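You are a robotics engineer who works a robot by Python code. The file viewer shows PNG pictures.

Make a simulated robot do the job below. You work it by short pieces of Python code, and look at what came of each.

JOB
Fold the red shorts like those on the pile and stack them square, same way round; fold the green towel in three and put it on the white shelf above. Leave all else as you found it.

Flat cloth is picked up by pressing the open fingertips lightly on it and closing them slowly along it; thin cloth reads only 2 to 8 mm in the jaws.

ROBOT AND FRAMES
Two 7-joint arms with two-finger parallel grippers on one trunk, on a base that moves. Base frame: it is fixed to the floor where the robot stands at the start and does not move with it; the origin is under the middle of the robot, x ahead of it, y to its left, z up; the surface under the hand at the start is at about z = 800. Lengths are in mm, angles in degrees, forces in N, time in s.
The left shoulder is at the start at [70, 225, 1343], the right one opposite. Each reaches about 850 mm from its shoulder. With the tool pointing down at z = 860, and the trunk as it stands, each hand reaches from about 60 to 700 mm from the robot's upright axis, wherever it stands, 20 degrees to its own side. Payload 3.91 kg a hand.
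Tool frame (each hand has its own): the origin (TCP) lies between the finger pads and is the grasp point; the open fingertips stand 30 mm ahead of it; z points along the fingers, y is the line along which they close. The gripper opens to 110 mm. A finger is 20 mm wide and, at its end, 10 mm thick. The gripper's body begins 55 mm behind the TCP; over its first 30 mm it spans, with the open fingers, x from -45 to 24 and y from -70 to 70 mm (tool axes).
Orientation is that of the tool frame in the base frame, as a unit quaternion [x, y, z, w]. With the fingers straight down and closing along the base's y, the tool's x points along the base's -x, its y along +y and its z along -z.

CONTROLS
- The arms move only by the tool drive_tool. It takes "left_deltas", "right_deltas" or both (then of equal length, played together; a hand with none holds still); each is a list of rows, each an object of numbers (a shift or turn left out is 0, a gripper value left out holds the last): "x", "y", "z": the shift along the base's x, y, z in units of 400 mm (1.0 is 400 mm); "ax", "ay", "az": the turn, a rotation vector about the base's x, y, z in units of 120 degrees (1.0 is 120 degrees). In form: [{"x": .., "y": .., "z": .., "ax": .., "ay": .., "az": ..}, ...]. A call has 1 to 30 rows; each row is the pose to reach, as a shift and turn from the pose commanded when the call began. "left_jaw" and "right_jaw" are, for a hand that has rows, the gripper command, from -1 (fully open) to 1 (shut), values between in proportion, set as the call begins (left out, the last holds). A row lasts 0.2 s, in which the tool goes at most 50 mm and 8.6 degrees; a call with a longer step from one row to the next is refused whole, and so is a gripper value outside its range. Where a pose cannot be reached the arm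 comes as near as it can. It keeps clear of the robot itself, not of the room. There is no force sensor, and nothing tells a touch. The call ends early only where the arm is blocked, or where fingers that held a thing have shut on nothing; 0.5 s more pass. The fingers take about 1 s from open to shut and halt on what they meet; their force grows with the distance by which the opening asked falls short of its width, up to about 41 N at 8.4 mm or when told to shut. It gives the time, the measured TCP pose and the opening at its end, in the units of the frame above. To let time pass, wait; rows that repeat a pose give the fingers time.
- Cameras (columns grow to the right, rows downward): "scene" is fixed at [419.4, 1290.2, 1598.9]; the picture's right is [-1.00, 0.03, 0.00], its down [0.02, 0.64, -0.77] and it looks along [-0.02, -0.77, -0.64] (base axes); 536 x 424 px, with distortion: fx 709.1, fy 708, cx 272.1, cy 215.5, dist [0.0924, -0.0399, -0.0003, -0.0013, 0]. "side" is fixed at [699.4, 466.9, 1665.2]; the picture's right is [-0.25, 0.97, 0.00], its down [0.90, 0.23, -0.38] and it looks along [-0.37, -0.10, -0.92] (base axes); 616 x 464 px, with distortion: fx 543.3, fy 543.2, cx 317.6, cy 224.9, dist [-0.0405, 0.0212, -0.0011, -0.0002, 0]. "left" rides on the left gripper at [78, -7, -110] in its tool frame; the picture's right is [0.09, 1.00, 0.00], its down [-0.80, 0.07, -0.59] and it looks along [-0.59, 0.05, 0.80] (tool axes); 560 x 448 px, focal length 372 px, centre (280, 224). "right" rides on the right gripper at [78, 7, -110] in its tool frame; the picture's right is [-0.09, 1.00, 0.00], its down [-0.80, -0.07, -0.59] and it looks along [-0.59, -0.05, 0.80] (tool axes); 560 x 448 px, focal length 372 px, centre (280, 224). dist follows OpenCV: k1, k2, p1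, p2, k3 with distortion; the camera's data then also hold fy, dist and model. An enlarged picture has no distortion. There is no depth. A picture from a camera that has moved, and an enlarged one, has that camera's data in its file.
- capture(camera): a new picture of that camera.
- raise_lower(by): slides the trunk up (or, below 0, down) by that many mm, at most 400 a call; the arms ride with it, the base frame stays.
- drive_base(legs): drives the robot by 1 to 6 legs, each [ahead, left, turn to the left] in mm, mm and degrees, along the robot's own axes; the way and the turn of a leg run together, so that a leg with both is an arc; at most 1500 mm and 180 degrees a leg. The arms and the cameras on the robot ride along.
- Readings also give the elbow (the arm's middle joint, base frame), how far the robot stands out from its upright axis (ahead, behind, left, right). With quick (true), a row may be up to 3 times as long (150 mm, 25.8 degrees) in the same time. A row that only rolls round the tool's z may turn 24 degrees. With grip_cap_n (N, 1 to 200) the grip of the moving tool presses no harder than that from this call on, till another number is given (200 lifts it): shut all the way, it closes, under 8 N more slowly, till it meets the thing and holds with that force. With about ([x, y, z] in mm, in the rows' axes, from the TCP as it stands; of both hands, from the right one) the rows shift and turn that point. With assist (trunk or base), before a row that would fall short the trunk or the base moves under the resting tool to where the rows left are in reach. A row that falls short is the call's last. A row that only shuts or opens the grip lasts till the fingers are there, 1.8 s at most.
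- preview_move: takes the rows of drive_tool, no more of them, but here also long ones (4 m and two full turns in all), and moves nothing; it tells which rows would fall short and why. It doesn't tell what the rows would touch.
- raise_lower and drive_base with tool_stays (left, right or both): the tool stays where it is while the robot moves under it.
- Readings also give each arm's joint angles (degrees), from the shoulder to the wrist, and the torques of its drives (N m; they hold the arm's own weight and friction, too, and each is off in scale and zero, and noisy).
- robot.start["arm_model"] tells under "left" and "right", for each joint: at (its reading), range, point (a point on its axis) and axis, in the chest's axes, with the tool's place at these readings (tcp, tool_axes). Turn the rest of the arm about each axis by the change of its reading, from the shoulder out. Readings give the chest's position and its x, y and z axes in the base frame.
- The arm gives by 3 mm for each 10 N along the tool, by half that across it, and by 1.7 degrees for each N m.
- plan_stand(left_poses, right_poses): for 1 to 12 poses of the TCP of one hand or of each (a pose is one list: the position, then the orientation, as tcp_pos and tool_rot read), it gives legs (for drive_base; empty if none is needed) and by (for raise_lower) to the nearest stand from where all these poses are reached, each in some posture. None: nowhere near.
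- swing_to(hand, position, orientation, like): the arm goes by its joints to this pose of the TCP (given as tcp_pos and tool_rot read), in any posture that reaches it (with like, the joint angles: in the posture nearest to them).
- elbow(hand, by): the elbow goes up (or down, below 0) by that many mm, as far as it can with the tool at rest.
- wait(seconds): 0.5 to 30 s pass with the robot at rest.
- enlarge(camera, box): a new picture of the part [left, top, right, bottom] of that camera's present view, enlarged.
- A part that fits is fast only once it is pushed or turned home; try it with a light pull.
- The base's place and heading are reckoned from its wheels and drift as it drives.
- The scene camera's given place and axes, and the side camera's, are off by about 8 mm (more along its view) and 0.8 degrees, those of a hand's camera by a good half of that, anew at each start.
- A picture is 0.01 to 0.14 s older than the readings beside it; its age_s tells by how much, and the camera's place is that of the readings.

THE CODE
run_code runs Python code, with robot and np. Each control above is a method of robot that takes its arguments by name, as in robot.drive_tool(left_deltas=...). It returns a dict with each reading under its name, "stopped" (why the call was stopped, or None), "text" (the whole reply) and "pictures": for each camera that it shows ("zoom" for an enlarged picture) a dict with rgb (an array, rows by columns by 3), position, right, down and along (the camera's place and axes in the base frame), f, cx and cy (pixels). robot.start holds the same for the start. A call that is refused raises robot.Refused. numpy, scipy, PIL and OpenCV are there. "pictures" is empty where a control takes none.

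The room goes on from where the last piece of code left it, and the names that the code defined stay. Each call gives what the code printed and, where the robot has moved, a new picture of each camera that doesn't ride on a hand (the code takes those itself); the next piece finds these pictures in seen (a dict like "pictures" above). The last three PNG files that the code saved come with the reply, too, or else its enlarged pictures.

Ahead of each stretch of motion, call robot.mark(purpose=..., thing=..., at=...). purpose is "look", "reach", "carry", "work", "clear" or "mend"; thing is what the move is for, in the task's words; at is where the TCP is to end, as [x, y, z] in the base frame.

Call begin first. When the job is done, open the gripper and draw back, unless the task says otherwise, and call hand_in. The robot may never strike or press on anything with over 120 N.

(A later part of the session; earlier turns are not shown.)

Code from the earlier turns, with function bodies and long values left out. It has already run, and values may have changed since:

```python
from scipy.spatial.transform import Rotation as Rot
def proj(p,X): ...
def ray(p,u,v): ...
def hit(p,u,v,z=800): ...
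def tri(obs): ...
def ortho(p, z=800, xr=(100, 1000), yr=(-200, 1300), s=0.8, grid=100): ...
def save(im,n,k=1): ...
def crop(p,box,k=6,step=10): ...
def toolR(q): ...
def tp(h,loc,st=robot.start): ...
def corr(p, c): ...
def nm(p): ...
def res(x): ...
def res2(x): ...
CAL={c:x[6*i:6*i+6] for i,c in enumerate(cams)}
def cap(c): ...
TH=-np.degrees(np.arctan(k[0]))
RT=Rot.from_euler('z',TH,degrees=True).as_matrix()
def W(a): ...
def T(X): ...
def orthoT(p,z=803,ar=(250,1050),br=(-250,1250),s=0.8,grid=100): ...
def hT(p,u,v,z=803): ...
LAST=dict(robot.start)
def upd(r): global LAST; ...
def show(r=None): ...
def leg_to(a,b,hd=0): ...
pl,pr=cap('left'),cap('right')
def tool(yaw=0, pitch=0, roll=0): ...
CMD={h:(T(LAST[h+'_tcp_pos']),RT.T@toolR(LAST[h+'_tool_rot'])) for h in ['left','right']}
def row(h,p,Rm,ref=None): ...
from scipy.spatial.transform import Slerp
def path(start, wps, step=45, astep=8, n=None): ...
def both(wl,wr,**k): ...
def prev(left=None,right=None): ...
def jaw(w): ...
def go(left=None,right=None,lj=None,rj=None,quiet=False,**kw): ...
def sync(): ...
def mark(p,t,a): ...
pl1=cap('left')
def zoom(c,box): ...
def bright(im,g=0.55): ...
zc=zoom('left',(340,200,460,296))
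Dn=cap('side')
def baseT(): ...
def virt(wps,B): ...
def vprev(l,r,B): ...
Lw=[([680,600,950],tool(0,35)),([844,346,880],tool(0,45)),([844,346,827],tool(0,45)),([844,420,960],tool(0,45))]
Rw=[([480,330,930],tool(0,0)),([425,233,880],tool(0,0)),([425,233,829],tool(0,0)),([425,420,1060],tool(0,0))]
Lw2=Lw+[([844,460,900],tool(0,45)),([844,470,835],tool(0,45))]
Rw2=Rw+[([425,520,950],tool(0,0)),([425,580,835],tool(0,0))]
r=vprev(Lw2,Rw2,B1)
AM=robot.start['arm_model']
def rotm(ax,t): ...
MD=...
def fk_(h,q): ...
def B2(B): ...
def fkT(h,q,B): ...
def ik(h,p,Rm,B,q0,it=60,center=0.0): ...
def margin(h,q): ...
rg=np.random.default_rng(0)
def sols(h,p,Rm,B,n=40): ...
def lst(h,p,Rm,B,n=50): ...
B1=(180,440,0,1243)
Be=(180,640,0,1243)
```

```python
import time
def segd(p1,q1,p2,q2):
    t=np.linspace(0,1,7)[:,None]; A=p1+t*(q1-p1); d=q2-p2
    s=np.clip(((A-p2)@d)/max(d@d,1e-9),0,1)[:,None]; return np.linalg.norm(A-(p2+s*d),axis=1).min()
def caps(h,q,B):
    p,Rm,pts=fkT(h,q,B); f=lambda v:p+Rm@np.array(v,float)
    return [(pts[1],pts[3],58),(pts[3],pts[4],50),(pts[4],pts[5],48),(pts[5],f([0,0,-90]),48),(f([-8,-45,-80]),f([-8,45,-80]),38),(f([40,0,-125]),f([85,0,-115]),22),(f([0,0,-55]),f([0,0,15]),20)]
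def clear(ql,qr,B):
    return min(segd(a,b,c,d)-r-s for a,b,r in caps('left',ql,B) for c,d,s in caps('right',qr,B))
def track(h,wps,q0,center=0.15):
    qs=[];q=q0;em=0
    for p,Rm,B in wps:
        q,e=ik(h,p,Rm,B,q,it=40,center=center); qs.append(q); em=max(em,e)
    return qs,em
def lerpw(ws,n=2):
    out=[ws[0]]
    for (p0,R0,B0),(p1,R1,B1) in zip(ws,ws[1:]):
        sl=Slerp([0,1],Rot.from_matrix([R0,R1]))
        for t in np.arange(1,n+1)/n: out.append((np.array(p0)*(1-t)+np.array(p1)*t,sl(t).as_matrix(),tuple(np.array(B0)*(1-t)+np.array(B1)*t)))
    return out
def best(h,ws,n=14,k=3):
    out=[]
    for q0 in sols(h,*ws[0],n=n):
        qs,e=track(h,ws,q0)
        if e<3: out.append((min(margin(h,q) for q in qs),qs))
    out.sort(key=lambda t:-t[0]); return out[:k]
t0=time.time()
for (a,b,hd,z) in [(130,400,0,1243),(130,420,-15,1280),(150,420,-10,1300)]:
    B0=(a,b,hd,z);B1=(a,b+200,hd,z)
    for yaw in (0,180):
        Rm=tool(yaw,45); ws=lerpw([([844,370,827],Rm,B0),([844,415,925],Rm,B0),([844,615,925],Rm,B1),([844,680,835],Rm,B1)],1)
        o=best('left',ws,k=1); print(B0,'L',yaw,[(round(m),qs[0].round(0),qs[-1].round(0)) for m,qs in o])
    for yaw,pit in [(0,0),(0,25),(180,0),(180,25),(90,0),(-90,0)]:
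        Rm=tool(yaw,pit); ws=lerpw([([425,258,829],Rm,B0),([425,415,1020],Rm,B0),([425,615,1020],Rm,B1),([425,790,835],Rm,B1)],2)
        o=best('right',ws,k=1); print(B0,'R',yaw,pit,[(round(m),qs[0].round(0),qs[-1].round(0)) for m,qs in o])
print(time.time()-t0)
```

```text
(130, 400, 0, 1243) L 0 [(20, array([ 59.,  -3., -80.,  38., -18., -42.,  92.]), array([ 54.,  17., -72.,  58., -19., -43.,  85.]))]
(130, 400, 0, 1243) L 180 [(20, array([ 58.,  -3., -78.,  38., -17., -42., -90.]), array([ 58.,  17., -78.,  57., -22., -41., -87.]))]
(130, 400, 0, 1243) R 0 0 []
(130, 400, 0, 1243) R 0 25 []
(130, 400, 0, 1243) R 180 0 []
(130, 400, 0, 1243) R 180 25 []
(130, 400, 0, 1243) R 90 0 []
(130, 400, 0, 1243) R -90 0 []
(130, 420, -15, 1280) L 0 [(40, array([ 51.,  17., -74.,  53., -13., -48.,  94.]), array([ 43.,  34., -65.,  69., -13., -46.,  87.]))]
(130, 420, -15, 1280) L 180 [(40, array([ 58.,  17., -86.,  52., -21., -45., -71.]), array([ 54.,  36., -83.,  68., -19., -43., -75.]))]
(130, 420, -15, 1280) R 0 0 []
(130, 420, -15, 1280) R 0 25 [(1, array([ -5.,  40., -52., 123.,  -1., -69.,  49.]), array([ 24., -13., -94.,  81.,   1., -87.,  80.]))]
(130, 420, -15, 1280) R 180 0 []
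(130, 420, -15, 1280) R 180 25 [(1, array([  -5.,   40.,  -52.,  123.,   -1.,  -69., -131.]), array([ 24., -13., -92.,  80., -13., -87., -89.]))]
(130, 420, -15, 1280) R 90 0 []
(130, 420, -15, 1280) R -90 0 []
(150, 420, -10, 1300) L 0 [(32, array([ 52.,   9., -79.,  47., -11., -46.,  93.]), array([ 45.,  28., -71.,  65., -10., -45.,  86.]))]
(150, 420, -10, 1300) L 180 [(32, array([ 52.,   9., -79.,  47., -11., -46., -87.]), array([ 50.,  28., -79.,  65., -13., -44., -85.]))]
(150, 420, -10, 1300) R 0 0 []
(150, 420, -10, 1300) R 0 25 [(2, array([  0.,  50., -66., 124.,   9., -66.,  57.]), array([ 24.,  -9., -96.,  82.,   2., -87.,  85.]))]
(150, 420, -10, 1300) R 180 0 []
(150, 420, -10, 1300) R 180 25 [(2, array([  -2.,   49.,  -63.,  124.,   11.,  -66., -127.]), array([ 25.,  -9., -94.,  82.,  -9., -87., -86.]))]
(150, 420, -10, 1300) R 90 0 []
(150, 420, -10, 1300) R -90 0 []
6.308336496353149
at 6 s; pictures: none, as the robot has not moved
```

```python
def evalB(B0,ride,pR=(25,45,40),yR=0,rollE=0,aN=428,verbose=False,hN=1010):
    B1=(B0[0],B0[1]+ride,B0[2],B0[3]); m1,m2=515-ride/2,515+ride/2
    RL=tool(0,45)
    wl=lerpw([([844,370,827],RL,B0),([844,m1,925],RL,B0),([844,m2,925],RL,B1),([844,680,835],RL,B1)],2)
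    wr=lerpw([([aN,258,829],tool(yR,pR[0]),B0),([aN,m1,hN],tool(yR,pR[1]),B0),([aN,m2,hN],tool(yR,pR[1],rollE),B1),([aN,790,835],tool(yR,pR[2],rollE),B1)],2)
    ol=best('left',wl,k=2); orr=best('right',wr,k=2)
    if not ol or not orr: print(B0,pR,'none',len(ol),len(orr)); return
    ql,qr=ol[0][1],orr[0][1]
    print(B0,ride,pR,'mL',round(ol[0][0]),'mR',round(orr[0][0]),'clr',[round(clear(a,b,w[2])) for a,b,w in zip(ql,qr,wl)])
    if verbose:
        for a,b,w in zip(ql,qr,wl): print('  ',a.round(0),fkT('left',a,w[2])[2][3].round(0),b.round(0),fkT('right',b,w[2])[2][3].round(0))
    return ql,qr
for B0 in [(100,420,-15,1280),(100,440,-22,1300),(130,440,-15,1320),(80,440,-25,1280)]:
    for pR in [(20,45,40),(30,60,45)]:
        evalB(B0,200,pR,verbose=(pR[0]==20))
```

```text
(100, 420, -15, 1280) 200 (20, 45, 40) mL 35 mR 8 clr [213, 181, 129, 126, 124, 100, 101]
   [ 57.  12. -80.  41. -17. -41.  99.] [ 481.  594. 1122.] [-13.  22. -36. 118.  -0. -76.  27.] [  39.  100. 1000.]
   [ 56.  21. -72.  56. -22. -48.  97.] [ 484.  642. 1127.] [ 24.  33. -81. 127.  17. -85.  53.] [ 178.   13. 1042.]
   [ 55.  27. -64.  66. -29. -53.  96.] [ 481.  675. 1131.] [  50.   17.  -98.  129.   11. -101.   77.] [ 307.   60. 1089.]
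   [ 54.  27. -61.  66. -28. -54.  93.] [ 478.  774. 1125.] [  48.   17.  -96.  129.    6. -101.   79.] [ 300.  160. 1082.]
   [ 52.  26. -60.  67. -26. -54.  91.] [ 475.  873. 1120.] [  46.   17.  -94.  129.    3. -101.   80.] [ 296.  261. 1077.]
   [ 49.  29. -62.  64. -20. -49.  88.] [ 464.  888. 1110.] [  44.    1. -102.  106.   -0.  -95.   91.] [ 312.  342. 1061.]
   [ 46.  30. -63.  60. -14. -43.  84.] [ 454.  895. 1099.] [  37.  -15. -108.   77.    3.  -84.   93.] [ 295.  436. 1048.]
(100, 420, -15, 1280) 200 (30, 60, 45) mL 35 mR 6 clr [218, 188, 132, 130, 129, 111, 110]
(100, 440, -22, 1300) 200 (20, 45, 40) mL 41 mR 7 clr [221, 196, 148, 146, 143, 123, 128]
   [ 55.  18. -82.  44. -17. -42. 106.] [ 503.  602. 1139.] [-14.  10. -36. 111.  19. -73.  -3.] [  13.  187. 1008.]
   [ 54.  28. -73.  59. -21. -49. 102.] [ 505.  652. 1145.] [ 15.  25. -79. 121.  48. -79.  12.] [ 113.   75. 1030.]
   [ 52.  34. -64.  70. -28. -53. 101.] [ 502.  686. 1149.] [  59.   11. -113.  125.   45.  -96.   54.] [ 298.   73. 1139.]
   [ 50.  34. -61.  70. -26. -54.  98.] [ 497.  786. 1142.] [  55.   14. -109.  126.   34.  -95.   60.] [ 284.  165. 1127.]
   [ 48.  33. -59.  70. -25. -55.  95.] [ 494.  886. 1137.] [  53.   15. -106.  126.   26.  -94.   64.] [ 275.  262. 1119.]
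   [ 45.  35. -61.  68. -18. -50.  91.] [ 483.  900. 1127.] [  45.   -0. -110.  104.   20.  -89.   74.] [ 282.  347. 1084.]
   [ 41.  36. -62.  63. -11. -43.  88.] [ 472.  906. 1117.] [  32.  -16. -113.   74.   19.  -78.   76.] [ 254.  445. 1057.]
(100, 440, -22, 1300) 200 (30, 60, 45) mL 41 mR 4 clr [232, 210, 159, 155, 153, 141, 142]
(130, 440, -15, 1320) 200 (20, 45, 40) mL 30 mR 10 clr [215, 191, 158, 156, 154, 132, 134]
   [ 53.   7. -81.  37. -11. -41.  97.] [ 494.  594. 1142.] [-23.  20. -32. 116.  11. -67.  12.] [  26.  141. 1049.]
   [ 52.  18. -74.  55. -15. -49.  95.] [ 501.  651. 1146.] [ 22.  32. -95. 124.  67. -76.  14.] [ 198.   40. 1074.]
   [ 50.  25. -66.  67. -21. -55.  93.] [ 499.  688. 1149.] [  69.   11. -127.  129.   46. -100.   72.] [ 395.   94. 1204.]
   [ 49.  25. -64.  68. -19. -55.  90.] [ 495.  788. 1144.] [  63.   16. -120.  130.   29.  -99.   80.] [ 372.  173. 1181.]
   [ 48.  24. -63.  68. -18. -56.  88.] [ 492.  887. 1140.] [  59.   19. -114.  131.   17.  -98.   86.] [ 357.  263. 1166.]
   [ 45.  26. -65.  65. -12. -50.  85.] [ 482.  900. 1131.] [  48.    3. -115.  107.   11.  -93.   93.] [ 352.  351. 1113.]
   [ 42.  27. -66.  59.  -6. -43.  83.] [ 472.  904. 1121.] [  35.  -13. -116.   77.   12.  -82.   92.] [ 317.  445. 1080.]
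(130, 440, -15, 1320) 200 (30, 60, 45) mL 29 mR 2 clr [235, 217, 178, 174, 171, 154, 158]
(80, 440, -25, 1280) 200 (20, 45, 40) mL 43 mR 5 clr [197, 163, 113, 112, 112, 87, 84]
   [ 44.  20. -54.  48.  -5. -47.  75.] [ 466.  606. 1083.] [ -8.   7. -39. 108.  21. -77.  -7.] [ 13. 195. 982.]
   [ 41.  27. -48.  62. -11. -54.  75.] [ 466.  646. 1085.] [ 15.  20. -74. 119.  40. -82.  12.] [  88.   97. 1003.]
   [ 39.  32. -40.  72. -18. -59.  76.] [ 462.  672. 1088.] [  51.   11. -103.  123.   40.  -94.   46.] [ 243.   76. 1091.]
   [ 39.  31. -40.  72. -18. -59.  75.] [ 462.  771. 1087.] [  49.   12. -100.  123.   32.  -94.   50.] [ 235.  174. 1084.]
   [ 39.  31. -39.  72. -17. -59.  75.] [ 461.  871. 1086.] [ 48.  12. -98. 123.  26. -94.  54.] [ 228.  273. 1079.]
   [ 35.  34. -41.  69. -13. -53.  74.] [ 451.  888. 1081.] [  43.   -2. -106.  102.   21.  -88.   66.] [ 243.  351. 1057.]
   [ 33.  35. -43.  64.  -9. -46.  73.] [ 443.  897. 1076.] [  31.  -18. -110.   74.   20.  -77.   69.] [ 223.  448. 1038.]
(80, 440, -25, 1280) 200 (30, 60, 45) mL 44 mR 3 clr [213, 182, 125, 124, 124, 104, 105]
at 6 s; pictures: none, as the robot has not moved
```

```python
z1=corr(zoom('side',(536,100,616,160)),CAL['side']); z2=corr(zoom('side',(430,90,530,165)),CAL['side'])
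save(bright(z1['rgb'],0.5),'a',1.5); save(bright(z2['rgb'],0.7),'b',1.5)
print(T(Dn['position']))
for uv in [(608,142),(616,132)]: print([hT(Dn,*uv,z=z) for z in (0,100,300)])
for B0 in [(150,440,-10,1320),(160,450,-5,1320),(160,450,-10,1343)]:
    evalB(B0,200,(20,40,35),verbose=True)
```

```text
[ 806.7696987   216.39136951 1665.08488896]
[array([-129.4, 1330.1,    0. ]), array([ -73.2, 1263.2,  100. ]), array([  39.2, 1129.5,  300. ])]
[array([-168.6, 1371.3,   -0. ]), array([-110., 1302.,  100.]), array([   7.1, 1163.3,  300. ])]
(150, 440, -10, 1320) 200 (20, 40, 35) mL 25 mR 9 clr [211, 185, 152, 150, 147, 122, 118]
   [ 51.   2. -80.  36.  -8. -42.  91.] [ 490.  596. 1135.] [-30.  24. -30. 120.  13. -65.  15.] [  40.  115. 1070.]
   [ 50.  12. -74.  55. -12. -51.  89.] [ 497.  653. 1137.] [  38.   35. -114.  128.   72.  -82.   28.] [ 303.   23. 1114.]
   [ 49.  19. -66.  67. -17. -57.  88.] [ 495.  690. 1139.] [  65.   17. -123.  134.   40. -104.   76.] [ 426.   92. 1187.]
   [ 48.  19. -65.  67. -16. -57.  86.] [ 492.  789. 1136.] [  58.   21. -115.  135.   25. -103.   83.] [ 399.  172. 1161.]
   [ 48.  19. -64.  67. -15. -57.  84.] [ 490.  889. 1133.] [  53.   24. -110.  135.   14. -102.   87.] [ 381.  264. 1145.]
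   [ 45.  21. -67.  64. -10. -51.  82.] [ 480.  902. 1124.] [  43.    8. -110.  111.    8.  -96.   93.] [ 374.  349. 1096.]
   [ 42.  22. -68.  59.  -5. -44.  80.] [ 471.  907. 1115.] [  33.   -8. -111.   82.    9.  -85.   94.] [ 343.  440. 1069.]
(160, 450, -5, 1320) 200 (20, 40, 35) mL 12 mR 5 clr [189, 158, 125, 125, 125, 98, 97]
   [ 47. -11. -67.  24.   4. -38.  69.] [ 463.  571. 1130.] [  50.   58. -112.  124.  -21.  -58.  115.] [ 319.  -37. 1203.]
   [ 45.   2. -64.  49.   1. -50.  67.] [ 468.  639. 1114.] [ 38.  51. -96. 135. -24. -81. 113.] [ 317.  -11. 1156.]
   [ 44.   9. -60.  63.  -4. -58.  66.] [ 468.  677. 1113.] [  34.   32.  -90.  139.  -22. -105.  107.] [ 348.   66. 1100.]
   [ 44.   9. -60.  63.  -4. -58.  67.] [ 468.  777. 1113.] [  34.   32.  -90.  139.  -22. -105.  107.] [ 349.  166. 1100.]
   [ 44.   9. -60.  63.  -4. -58.  67.] [ 468.  877. 1113.] [  35.   32.  -91.  139.  -22. -105.  107.] [ 350.  266. 1101.]
   [ 42.  11. -62.  59.  -2. -51.  67.] [ 460.  891. 1106.] [  37.   14. -100.  115.  -20.  -99.  116.] [ 382.  353. 1081.]
   [ 40.  12. -63.  54.   0. -44.  67.] [ 453.  896. 1100.] [  35.   -4. -107.   87.  -12.  -88.  115.] [ 380.  445. 1072.]
(160, 450, -10, 1343) 200 (20, 40, 35) mL 19 mR 10 clr [210, 187, 159, 156, 154, 131, 134]
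   [ 50.  -4. -83.  27.  -6. -39.  93.] [ 490.  579. 1156.] [-18.  42. -42. 118.  -3. -61.  49.] [ 101.   37. 1118.]
   [ 50.  10. -77.  51.  -9. -49.  90.] [ 503.  649. 1155.] [  27.   40. -106.  127.   67.  -75.   27.] [ 263.   24. 1123.]
   [ 49.  18. -70.  65. -14. -56.  88.] [ 503.  691. 1158.] [  68.   15. -131.  133.   45. -102.   80.] [ 445.  109. 1223.]
   [ 48.  17. -69.  65. -12. -56.  86.] [ 500.  791. 1154.] [  61.   21. -123.  134.   25. -100.   88.] [ 417.  180. 1197.]
   [ 47.  17. -67.  65. -11. -56.  84.] [ 498.  890. 1151.] [  56.   25. -116.  134.   13. -100.   94.] [ 396.  268. 1180.]
   [ 44.  19. -70.  61.  -6. -50.  82.] [ 488.  901. 1141.] [  44.    9. -114.  110.    8.  -94.   98.] [ 386.  354. 1122.]
   [ 41.  19. -71.  55.  -2. -42.  80.] [ 478.  903. 1132.] [  32.   -8. -114.   81.    9.  -83.   96.] [ 351.  446. 1090.]
at 6 s; pictures: a.png, b.png
```

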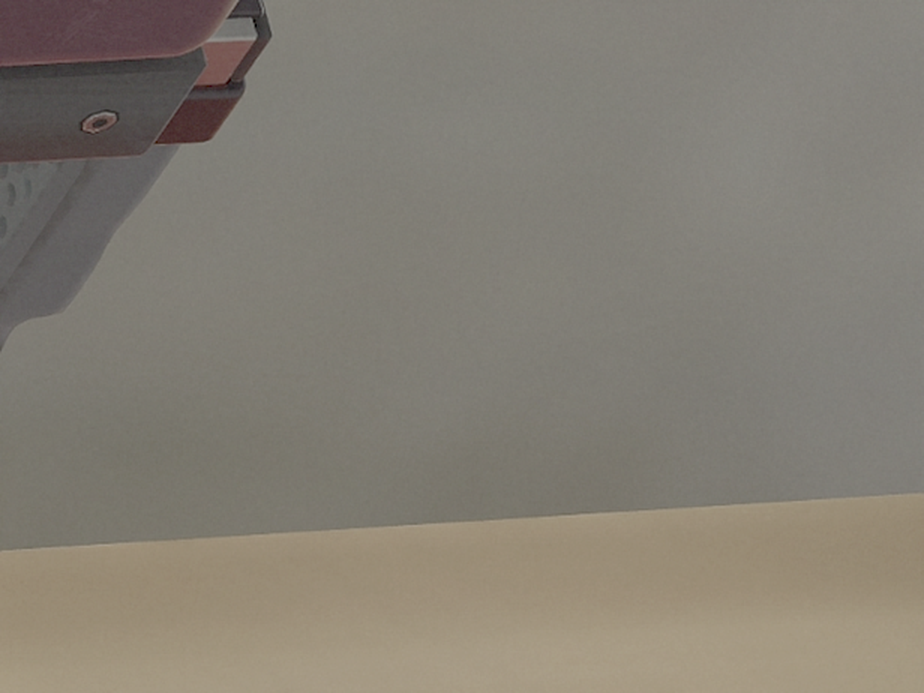

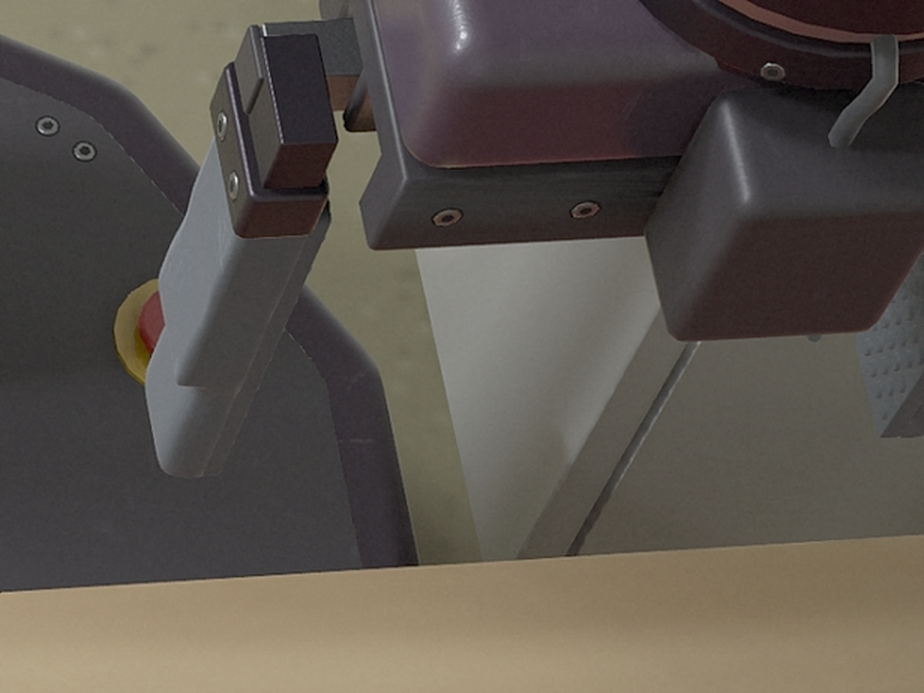

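```python
evalB((165,440,-12,1343),180,(20,40,35),verbose=True)
mark('reach','red shorts',[725,849,1090])
r=upd(robot.drive_base(legs=[leg_to(165,440,-12)])); sync(); show()
B=baseT()
pr2=cap('right'); pl2=cap('left'); save(pl2['rgb'],'left',2); save(pr2['rgb'],'right',2)
Rw=[([425,233,880],tool(0,20)),([425,233,829],tool(0,20)),([425,258,829],tool(0,20)),([428,425,1010],tool(0,40))]
prev(None,Rw)
prev(None,Rw+virt([([428,605,1010],tool(0,40)),([428,790,835],tool(0,35))],(B[0],B[1]+180,B[2],B[3])))
```

```text
(165, 440, -12, 1343) 180 (20, 40, 35) mL 27 mR 9 clr [221, 197, 168, 164, 161, 139, 139]
   [ 51.   4. -87.  38.  -9. -42. 101.] [ 512.  599. 1156.] [-16.  40. -45. 117.   1. -62.  45.] [  98.   36. 1110.]
   [ 50.  17. -80.  58. -12. -50.  97.] [ 519.  662. 1161.] [  35.   35. -114.  125.   65.  -79.   34.] [ 292.   22. 1127.]
   [ 49.  25. -71.  71. -17. -56.  94.] [ 515.  706. 1164.] [  64.   11. -127.  130.   41. -103.   79.] [ 436.  108. 1204.]
   [ 47.  24. -69.  71. -15. -56.  91.] [ 510.  796. 1159.] [  58.   17. -120.  131.   24. -102.   87.] [ 412.  176. 1180.]
   [ 46.  24. -68.  71. -14. -57.  88.] [ 507.  885. 1154.] [  54.   19. -114.  131.   12. -101.   92.] [ 394.  257. 1165.]
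   [ 43.  27. -70.  68.  -8. -50.  85.] [ 495.  900. 1146.] [  42.    3. -113.  106.    7.  -95.   97.] [ 379.  346. 1114.]
   [ 40.  27. -71.  62.  -2. -43.  83.] [ 483.  906. 1136.] [  30.  -14. -114.   74.    9.  -82.   95.] [ 339.  445. 1090.]
left T [ 733.6  832.5 1090.9] z [ 0.  0. -1.] y [0.2  0.98 0.  ] w 110.0 q [-39.5, 124.0, 13.7, 85.2, -60.8, 27.7, 109.1] elb [ 454.  858. 1463.]
right T [534.2 376.8 981.1] z [-0.  0. -1.] y [0.21 0.98 0.  ] w 110.0 q [4.8, -2.8, -39.4, 108.3, 2.4, -113.8, 37.4] elb [ 229.  222. 1046.]
base [160.9 440.8] -12.27 chest z 1342.3 stopped None t 8.6
right hand would fall short: row 4 (row 4: the arm would meet the robot's body; short by 97.0 mm and 8.0 degrees; the last pose is in reach with the trunk moved by 50.0 mm; with assist the robot looks for a place from which the rows are in reach)
right hand would fall short: row 4, 5, 6 (row 4: the arm would meet the robot's body; short by 97.0 mm and 8.0 degrees; no clear posture reaches the last pose from here; it does with the base 71.0 mm ahead and 71.0 to the left; it does with the tool turned by [5.0, 13.0, 6.0] degrees about the base axes; with assist the robot looks for a place from which the rows are in reach)
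at 9 s; pictures: scene, side, left.png, right.png
```

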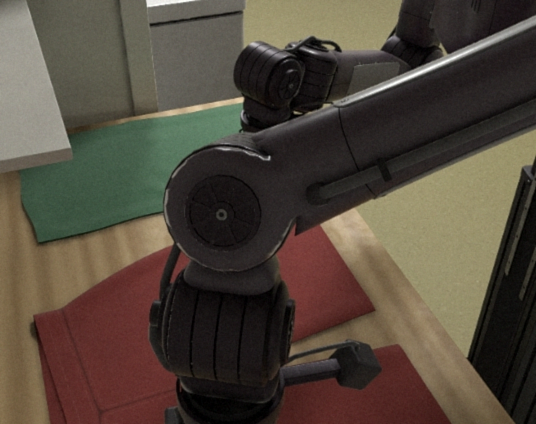

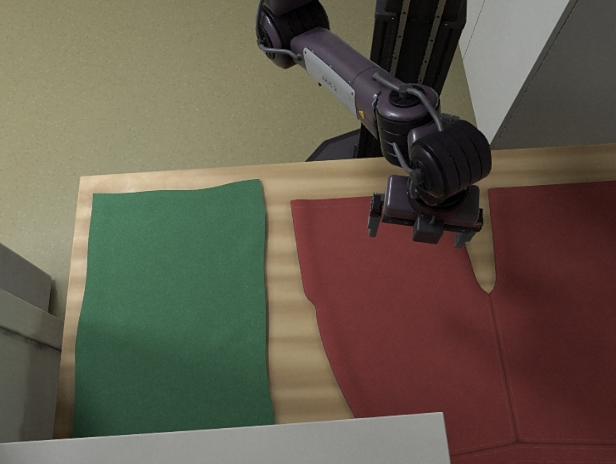

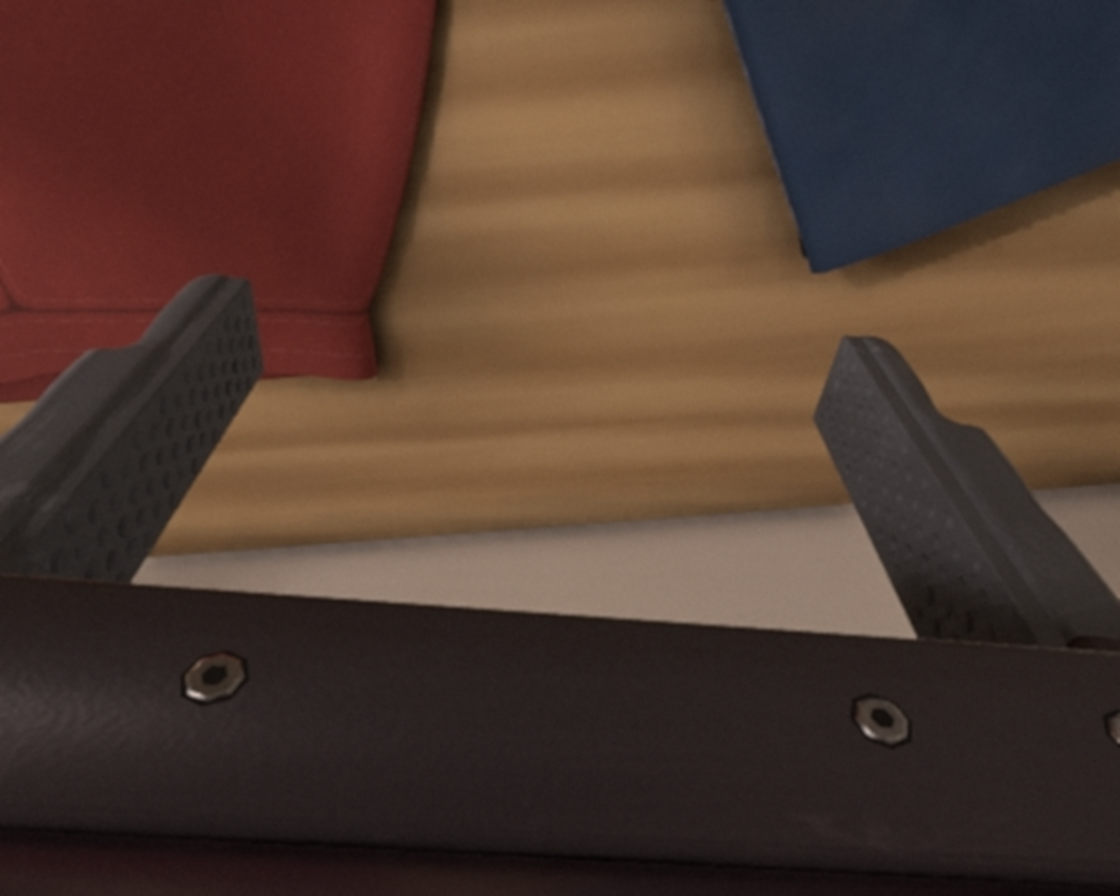

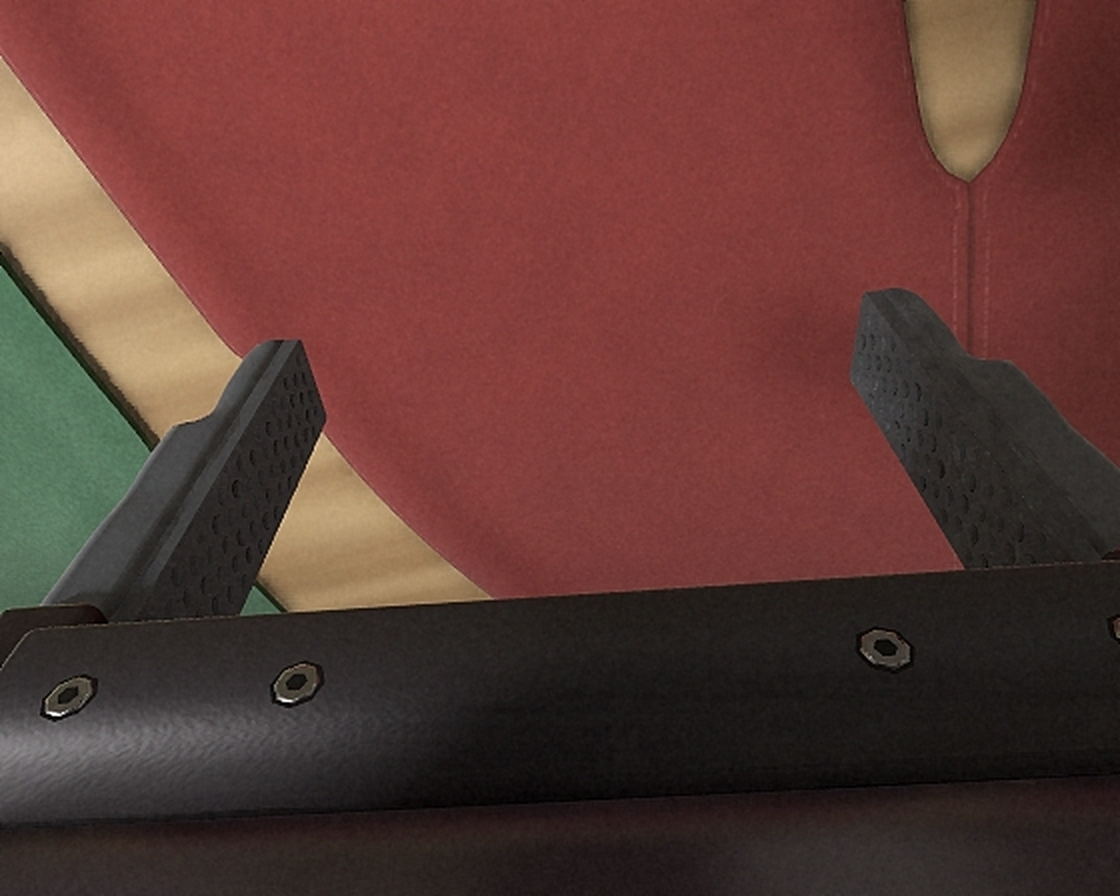

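```python
print('crotch',hT(pr2,484.5,90.5),'waistL',hT(pl2,188,187.5,808),'wall',hT(pl2,80,278,800),hT(pl2,420,252,800))
for z in (815,822,830): print('pile far spine',hT(pl2,407,135.5,z),hT(pl2,364,0,z),hT(pl2,559,80,z))
def pv(l=None,r=None):
    kw={}
    if l: kw['left_deltas']=[row('left',*w) for w in l]
    if r: kw['right_deltas']=[row('right',*w) for w in r]
    return robot.preview_move(**kw)['text']
Bv=(B[0],B[1]+180,B[2],B[3])
for pit,rol,h,aN in [(10,0,1000,430),(20,0,1000,430),(20,0,970,430),(15,20,1000,430),(25,25,1000,430),(10,35,1000,430),(0,45,1000,430),(20,0,1000,450),(30,0,980,450)]:
    Rw=[([aN,233,880],tool(0,15)),([aN,233,829],tool(0,15)),([aN,258,829],tool(0,15)),([aN,425,h],tool(0,pit,rol))]+virt([([aN,605,h],tool(0,pit,rol)),([aN,780,835],tool(0,pit,rol/2))],Bv)
    print(pit,rol,h,aN,pv(None,Rw)[:170])
```

```text
crotch [586.2 514.4 803. ] waistL [876.8 709.  808. ] wall [1012.2  511.3  800. ] [1016.8  994.9  800. ]
pile far spine [836.6 957.7 815. ] [707.3 910.1 815. ] [ 795.5 1098.3  815. ]
pile far spine [833.3 955.5 822. ] [706.5 908.9 822. ] [ 793.  1093.5  822. ]
pile far spine [829.6 953.1 830. ] [705.5 907.4 830. ] [ 790.2 1088.   830. ]
10 0 1000 430 right hand would fall short: row 6 (row 6: the arm would meet the robot's body; short by 35.0 mm and 0.0 degrees; no clear posture reaches the last pose from here; it doe
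20 0 1000 430 right hand would fall short: row 4, 6 (row 4: the arm would meet the robot's body; short by 45.0 mm and 1.0 degrees; no clear posture reaches the last pose from here; it 
20 0 970 430 right hand would fall short: row 4, 6 (row 4: the arm would meet the robot's body; short by 4.0 mm and 0.0 degrees; no clear posture reaches the last pose from here; it d
15 20 1000 430 right hand would fall short: row 4, 5 (row 4: the arm would meet the robot's body; short by 48.0 mm and 4.0 degrees; another posture of the arm reaches the last pose; wit
25 25 1000 430 right hand would fall short: row 4 (row 4: the arm would meet the robot's body; short by 60.0 mm and 6.0 degrees; another posture of the arm reaches the last pose; with a
10 35 1000 430 right hand would fall short: row 4, 5, 6 (row 4: the arm would meet the robot's body; short by 115.0 mm and 17.0 degrees; another posture of the arm reaches the last pose
0 45 1000 430 every row is in reach
20 0 1000 450 right hand would fall short: row 6 (row 6: the arm would meet the robot's body; short by 26.0 mm and 0.0 degrees; no clear posture reaches the last pose from here; it doe
30 0 980 450 right hand would fall short: row 6 (row 6: the arm would meet the robot's body; short by 30.0 mm and 0.0 degrees; no clear posture reaches the last pose from here; it doe
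at 9 s; pictures: scene, side
```

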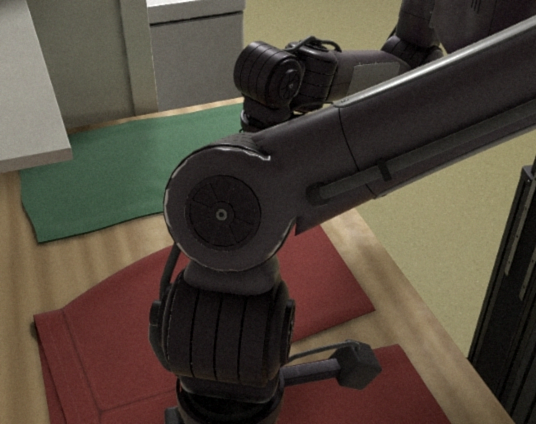

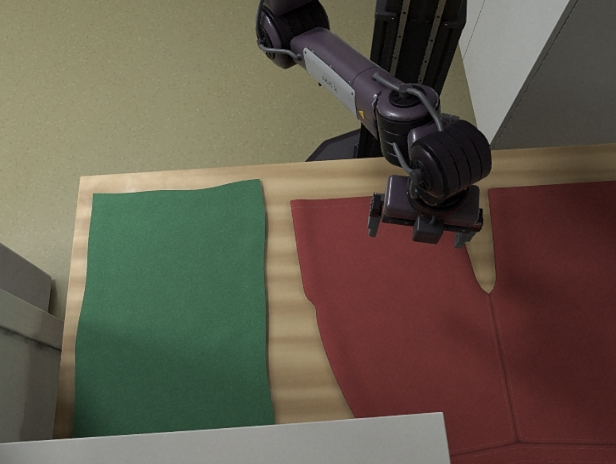

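```python
for yaw in (90,-90):
  for r0,r1,r2,pe in [(25,35,15,0),(25,30,0,0),(20,45,25,0),(25,35,10,10),(10,30,20,0)]:
    aN=445
    Rw=[([aN,218,880],tool(yaw,0,r0)),([aN,218,829],tool(yaw,0,r0)),([aN,425,1030],tool(yaw,0,r1))]+virt([([aN,605,1030],tool(yaw,0,r1)),([aN,805,835],tool(yaw,pe,r2))],Bv)
    print(yaw,r0,r1,r2,pe,pv(None,Rw)[:150])
```

```text
90 25 35 15 0 right hand would fall short: row 1, 2, 3, 4, 5 (row 1: the arm would meet the robot's body; short by 181.0 mm and 90.0 degrees; the last pose is in re
90 25 30 0 0 right hand would fall short: row 1, 2, 3, 4, 5 (row 1: the arm would meet the robot's body; short by 181.0 mm and 90.0 degrees; no clear posture reach
90 20 45 25 0 right hand would fall short: row 1, 2, 3, 4, 5 (row 1: the arm would meet the robot's body; short by 192.0 mm and 96.0 degrees; another posture of the
90 25 35 10 10 right hand would fall short: row 1, 2, 3, 4, 5 (row 1: the arm would meet the robot's body; short by 181.0 mm and 90.0 degrees; no clear posture reach
90 10 30 20 0 right hand would fall short: row 1, 2, 3, 4, 5 (row 1: the arm would meet the robot's body; short by 184.0 mm and 91.0 degrees; another posture of the
-90 25 35 15 0 right hand would fall short: row 1, 2, 3, 4, 5 (row 1: the arm would meet the robot's body; short by 14.0 mm and 5.0 degrees; the last pose is in reac
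-90 25 30 0 0 right hand would fall short: row 1, 2, 5 (row 1: the arm would meet the robot's body; short by 14.0 mm and 5.0 degrees; no clear posture reaches the l
-90 20 45 25 0 right hand would fall short: row 2, 3, 4, 5 (row 2: the arm would meet the robot's body; short by 48.0 mm and 0.0 degrees; another posture of the arm 
-90 25 35 10 10 right hand would fall short: row 1, 2, 3, 4, 5 (row 1: the arm would meet the robot's body; short by 14.0 mm and 5.0 degrees; no clear posture reaches
-90 10 30 20 0 right hand would fall short: row 3, 5 (row 3: the arm would meet the robot's body; short by 21.0 mm and 1.0 degrees; the last pose is in reach with th
at 9 s; pictures: scene, side
```

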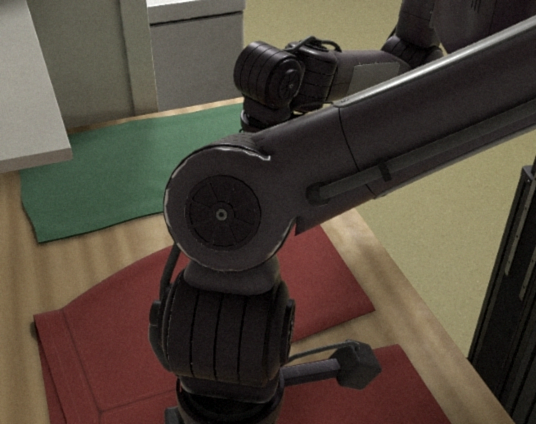

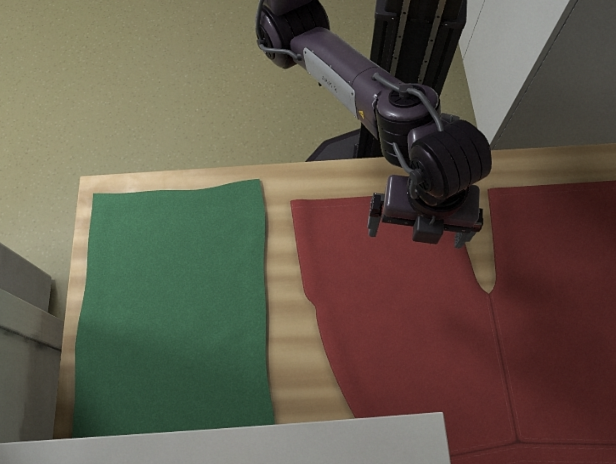

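```python
def selfc(h,q):
    p,Rm,pts,_=fk_(h,q); c=p+Rm@np.array([82,0,-112]); c2=p+Rm@np.array([45,0,-125])
    return min(segd(c2,c,pts[3],pts[4])-45-20,segd(c2,c,pts[4],pts[4]+0.01)-52-20)
def bodyc(h,q):
    p,Rm,pts,_=fk_(h,q); d=1e9
    for A,Bq,r in [(pts[3],pts[4],50),(pts[4],pts[5],50),(pts[5],p,45),(0.5*(pts[1]+pts[3]),pts[3],55)]:
        X=A+np.linspace(0,1,6)[:,None]*(Bq-A)
        for lo,hi in [([-200,-140,-150],[130,140,100]),([-200,-100,-900],[0,100,0])]:
            d=min(d,np.linalg.norm(np.maximum(np.maximum(np.array(lo)-X,X-np.array(hi)),0),axis=1).min()-r)
    return d
print('now',selfc('right',LAST['right_joint angles']),bodyc('right',LAST['right_joint angles']))
B=baseT(); Bv=(B[0],B[1]+180,B[2],B[3])
def rep(h,ws,k=2,n=20):
    for m,qs in best(h,ws,n=n,k=k):
        print(' m',round(m),'self',[round(selfc(h,q)) for q in qs],'body',[round(bodyc(h,q)) for q in qs]); print('     ',*[qs[i].round(0) for i in (0,len(qs)//3,-1)])
for yaw,p0,p1,p2,r0,r1,r2 in [(0,20,40,35,0,0,0),(180,20,35,30,0,0,0),(180,15,25,25,0,20,0),(-90,0,10,10,20,35,15),(-90,0,20,20,10,20,0),(-90,0,0,0,25,40,25)]:
    aN=445; print(yaw,p0,p1,p2,r0,r1,r2)
    rep('right',lerpw([([aN,218,829],tool(yaw,p0,r0),B),([aN,425,1020],tool(yaw,p1,r1),B),([aN,605,1020],tool(yaw,p1,r1),Bv),([aN,800,835],tool(yaw,p2,r2),Bv)],2))
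```

```text
now -16.93658148828655 18.918346024014
0 20 40 35 0 0 0
 m 7 self [36, 21, 14, 21, 24, 33, 44] body [99, 67, -12, -12, -12, 37, -24]
      [-27.  28. -23. 116.  -8. -61.  31.] [  64.   12. -125.  129.   48. -103.   69.] [  28.  -16. -112.   69.   14.  -79.   87.]
 m 7 self [45, 26, 19, 23, 26, 35, 45] body [128, 68, -12, -12, -12, 38, -23]
      [-16.  42. -35. 115. -17. -59.  56.] [  60.   16. -119.  130.   35. -101.   75.] [  29.  -16. -112.   70.   10.  -80.   90.]
180 20 35 30 0 0 0
 m 7 self [62, 48, 28, 28, 27, 25, 36] body [150, 73, -7, -7, -7, 37, -22]
      [ 14.  55. -68. 115. -23. -54. -94.] [  27.   23.  -83.  131.  -18. -101.  -89.] [  30.  -16. -104.   70.  -15.  -79.  -71.]
 m 6 self [59, 41, 22, 23, 24, 21, 34] body [152, 78, -7, -7, -7, 34, -22]
      [ 29.  56. -85. 115. -24. -53. -84.] [  19.   20.  -74.  130.  -36. -102.  -81.] [  31.  -17. -105.   69.  -21.  -78.  -66.]
180 15 25 25 0 20 0
 m 8 self [68, 58, 48, 48, 48, 34, 37] body [107, 79, 19, 19, 18, 49, -23]
      [ -20.   31.  -24.  114.  -29.  -65. -127.] [ -12.   14.  -42.  135.  -42.  -83. -101.] [ 27. -15. -98.  69. -21. -78. -73.]
 m 7 self [62, 51, 43, 45, 46, 32, 36] body [131, 88, 22, 21, 20, 48, -24]
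      [  -6.   43.  -39.  113.  -38.  -60. -103.] [-12.  11. -39. 134. -54. -83. -92.] [ 27. -16. -98.  69. -22. -78. -71.]
-90 0 10 10 20 35 15
 m 8 self [78, 79, 76, 76, 76, 73, 74] body [149, 146, 88, 88, 88, 67, -1]
      [  57.   54. -104.  104.  -43.  -10. -152.] [  63.   39.  -91.  131.  -50.  -25. -116.] [  44.  -15. -102.   71.  -51.  -44. -123.]
 m 8 self [77, 78, 76, 76, 76, 73, 74] body [146, 145, 88, 88, 88, 68, -1]
      [  70.   51. -121.  105.  -35.   -7. -147.] [  68.   39.  -96.  131.  -46.  -24. -114.] [  45.  -15. -102.   71.  -51.  -44. -122.]
-90 0 20 20 10 20 0
 m 6 self [50, 51, 59, 56, 54, 60, 64] body [-1, -6, 10, 8, 6, 43, -28]
      [-18. -13.  13. 105. -53. -89. 114.] [-18.  10. -44. 135. -11. -87. 136.] [ 10. -17. -91.  66.  39. -76. 130.]
 m 6 self [46, 49, 58, 56, 53, 60, 64] body [-1, -2, 9, 8, 5, 43, -28]
      [-20. -13.  10. 107. -41. -89. 106.] [-17.  11. -46. 135.  -6. -87. 133.] [ 10. -17. -91.  65.  40. -76. 130.]
-90 0 0 0 25 40 25
 m 13 self [77, 77, 77, 76, 76, 77, 78] body [152, 146, 124, 124, 124, 77, 14]
      [  52.   56.  -99.  103.  -42.   -5. -157.] [  63.   41.  -88.  126.  -51.   -9. -120.] [  48.  -10. -103.   72.  -46.  -25. -125.]
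 m 13 self [76, 77, 76, 76, 76, 77, 78] body [151, 146, 124, 124, 124, 77, 14]
      [  58.   55. -107.  103.  -39.   -4. -154.] [  65.   41.  -91.  126.  -49.   -9. -119.] [  48.  -10. -103.   72.  -46.  -25. -125.]
at 9 s; pictures: none, as the robot has not moved
```

```python
def boxd(X,lo,hi): return np.linalg.norm(np.maximum(np.maximum(np.array(lo)-X,X-np.array(hi)),0),axis=1).min()
SHELF=([780,-400,1070],[1020,346,1099])
def roomc(h,q,B):
    cs=caps(h,q,B); t=np.linspace(0,1,6)[:,None]
    return round(min(boxd(a+t*(b-a),*SHELF)-r for a,b,r in cs)), round(min(min(a[2],b[2])-r for a,b,r in cs)-800)
aN=445
wr=lerpw([([aN,218,885],tool(90,0,30),B),([aN,218,829],tool(90,0,30),B),([aN,425,1020],tool(90,0,35),B),([aN,605,1020],tool(90,0,35),Bv),([aN,800,835],tool(90,0,18),Bv)],1)
wl=lerpw([([825,365,875],tool(0,45),B),([844,346,827],tool(0,45),B),([848,425,940],tool(0,45,-10),B),([848,605,940],tool(0,45,-10),Bv),([848,690,835],tool(0,35,-40),Bv)],1)
qr0,e=ik('right',*wr[0],[55,55,-103,103,-40,-5,25]); ql0,e2=ik('left',*wl[0],[55,5,-90,40,-12,-42,100]); print(e,e2)
qr,e=track('right',wr,qr0,0.05); ql,e2=track('left',wl,ql0,0.05); print(e,e2)
for a,b,w in zip(ql,qr,wl): print(a.round(0),b.round(0),round(clear(a,b,w[2])),roomc('left',a,w[2]),roomc('right',b,w[2]),round(selfc('left',a)),round(bodyc('right',b)))
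for h,qe in (('right',qr0),('left',ql0)):
    qs=np.array(LAST[h+'_joint angles'])
    for t in np.linspace(0,1,7):
        q=qs+(qe-qs)*t; print(h,fkT(h,q,B)[0].round(0),fkT(h,q,B)[2][3].round(0),roomc(h,q,B))
```

```text
0.043817286957447056 0.2542347594099892
0.008690399411660454 0.002160063313795337
[ 53.  13. -84.  56. -14. -52. 103.] [ 57.  63. -98. 110. -45.   1.  26.] 188 (60, 44) (273, 52) 66 162
[ 51.  -2. -85.  29.  -8. -40.  98.] [ 51.  57. -98. 101. -40.   1.  21.] 193 (77, -4) (286, -4) 69 154
[ 50.  29. -72.  74. -19. -48. 104.] [ 63.  37. -86. 125. -58. -12.  65.] 144 (38, 110) (255, 188) 68 120
[ 49.  29. -70.  74. -19. -48. 102.] [ 64.  37. -87. 125. -57. -12.  65.] 144 (196, 110) (312, 188) 67 120
[ 38.  34. -63.  54. -15.   2. 107.] [  48.  -15. -102.   67.  -54.  -29.   59.] 107 (348, 6) (328, 1) 75 2
right [529. 377. 984.] [ 229.  224. 1046.] (205, 149)
right [590. 383. 991.] [ 260.  161. 1055.] (171, 157)
right [616. 396. 987.] [ 285.  100. 1080.] (150, 155)
right [608. 393. 961.] [ 300.   44. 1117.] (152, 130)
right [573. 358. 922.] [ 301.   -6. 1164.] (178, 90)
right [516. 292. 890.] [ 287.  -46. 1213.] (221, 57)
right [445. 218. 885.] [ 257.  -74. 1259.] (273, 52)
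left [ 728.  833. 1096.] [ 451.  859. 1464.] (413, 261)
left [ 711.  956. 1045.] [ 389.  917. 1408.] (531, 210)
left [685. 981. 934.] [ 357.  934. 1318.] (563, 100)
left [690. 897. 819.] [ 367.  906. 1225.] (507, -16)
left [731. 736. 757.] [ 414.  839. 1158.] (379, -77)
left [785. 545. 777.] [ 475.  745. 1139.] (202, -56)
left [825. 365. 875.] [ 523.  639. 1169.] (60, 44)
at 9 s; pictures: none, as the robot has not moved
```

```python
def swing(h,p,Rm,like):
    q,e=ik(h,p,Rm,baseT(),like)
    r=upd(robot.swing_to(hand=h,position=W(p).tolist(),orientation=Rot.from_matrix(RT@Rm).as_quat().tolist(),like=[float(v) for v in q]))
    CMD[h]=(np.array(p,float),Rm)
    if r['stopped']: print(r['text'])
    return r
mark('reach','red shorts',[445,205,920]); swing('right',[445,205,920],tool(90,0,30),qr0)
mark('reach','red shorts',[730,590,1000]); swing('left',[730,590,1000],tool(0,35),[45,40,-70,85,-20,-60,95]); show()
pr3=cap('right'); pl3=cap('left'); save(pl3['rgb'],'left',1.5); save(pr3['rgb'],'right',1.5)
```

```text
left T [ 730.2  590.  1000.4] z [ 0.57  0.   -0.82] y [0. 1. 0.] w 110.0 q [28.1, 54.9, -38.4, 111.3, -62.5, -55.1, 120.6] elb [ 428.  855. 1189.]
right T [445.3 204.7 919.8] z [ 0.    0.5  -0.87] y [-1.  0. -0.] w 110.0 q [64.3, 67.6, -100.6, 116.2, -46.8, 2.6, 28.6] elb [ 242.  -85. 1282.]
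base [160.8 440.8] -12.27 chest z 1342.8 stopped None t 16.1
at 16 s; pictures: scene, side, left.png, right.png
```

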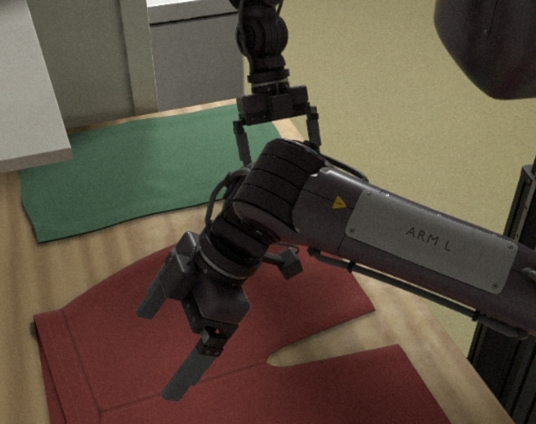

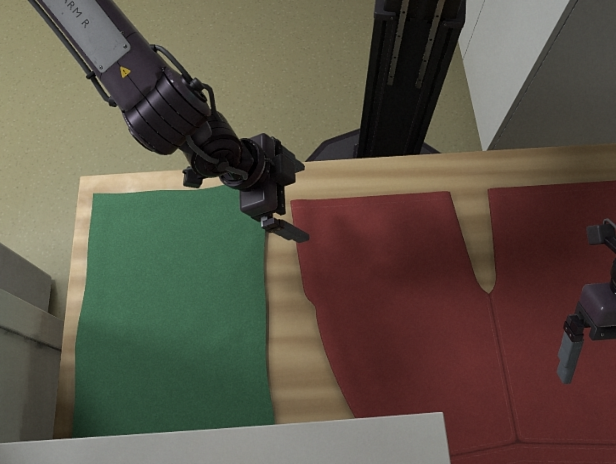

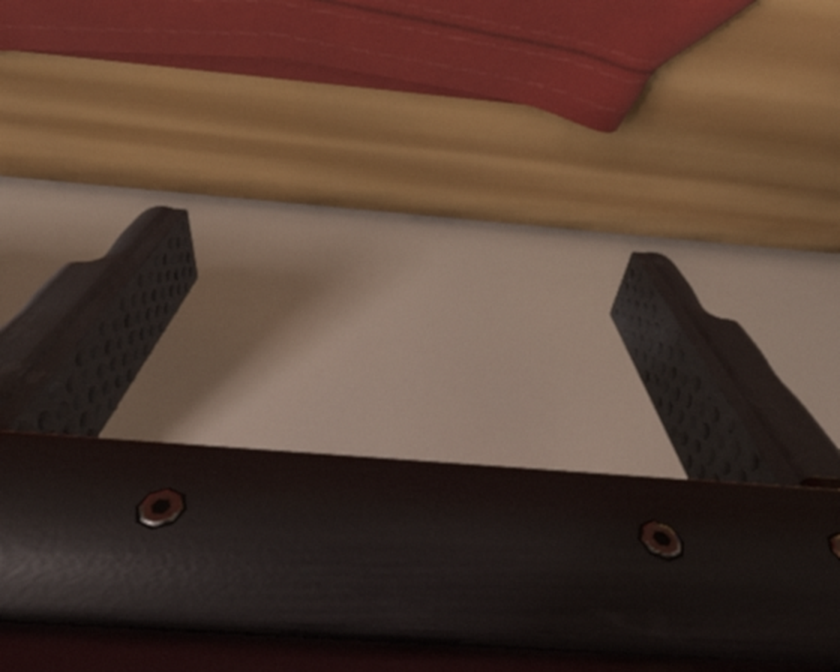

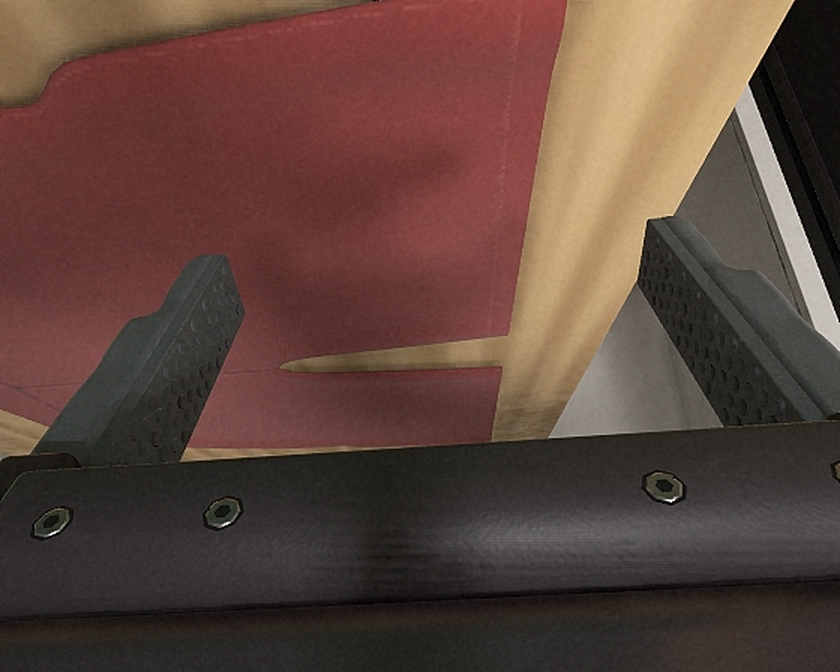

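```python
print('cab',[hT(pr3,u/1.5,v/1.5,z) for u,v in [(752,85),(838,330)] for z in (0,)],[hT(pr3,u/1.5,v/1.5,80) for u,v in [(738,110),(815,360)]])
print('hem',hT(pr3,509/1.5,335/1.5),hT(pr3,502/1.5,367/1.5),hT(pr3,280/1.5,367/1.5),hT(pr3,560/1.5,50/1.5),hT(pr3,250/1.5,22/1.5,806))
B=baseT(); Bv=(B[0],B[1]+180,B[2],B[3])
RL=tool(0,45); RR=tool(90,0,30)
Lw=[([815,400,880],RL),([843,354,845],RL),([843,354,828],RL),([843,380,828],RL),([846,430,925],tool(0,45,-10))]+virt([([846,610,925],tool(0,45,-10)),([846,680,835],tool(0,35,-40))],Bv)
Rw=[([444,212,880],RR),([443,218,848],RR),([443,218,831],RR),([469,218,831],RR),([469,425,1025],tool(90,0,35))]+virt([([469,605,1025],tool(90,0,35)),([469,795,835],tool(90,0,18))],Bv)
print(pv(Lw,Rw))
l,r_=both([([815,400,880],RL),([838,354,850],RL)],[([444,212,880],RR),([443,218,850],RR)])
mark('reach','red shorts',[838,354,850]); go(l,r_,lj=56,rj=56)
pr4=cap('right'); pl4=cap('left'); save(pl4['rgb'],'left',1.5); save(pr4['rgb'],'right',1.5)
```

```text
cab [array([-255.5, 1051.8,    0. ]), array([-1315.2,  2558.8,     0. ])] [array([-198.7, 1038.3,   80. ]), array([-1280.1,  2725.9,    80. ])]
hem [399.3 479.5 803. ] [400.8 548.8 803. ] [586.2 513.2 803. ] [397.9 230.8 803. ] [499.4 206.5 806. ]
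right hand would fall short: row 7 (row 7: the arm would meet the robot's body; short by 4.0 mm and 0.0 degrees; the last pose is in reach with the trunk moved by -50.0 mm; with assist the robot looks for a place from which the rows are in reach)
left T [838.2 353.5 849.6] z [ 0.71  0.   -0.71] y [0. 1. 0.] w 55.9 q [48.7, 7.0, -79.0, 46.5, -5.7, -48.8, 91.2] elb [ 507.  612. 1148.]
right T [443.6 217.  850.2] z [ 0.    0.5  -0.87] y [-1.  0.  0.] w 55.8 q [56.7, 59.8, -103.1, 106.2, -38.9, 0.5, 23.9] elb [ 266.  -69. 1247.]
base [160.8 440.8] -12.27 chest z 1342.8 stopped None t 18.6
at 19 s; pictures: scene, side, left.png, right.png
```

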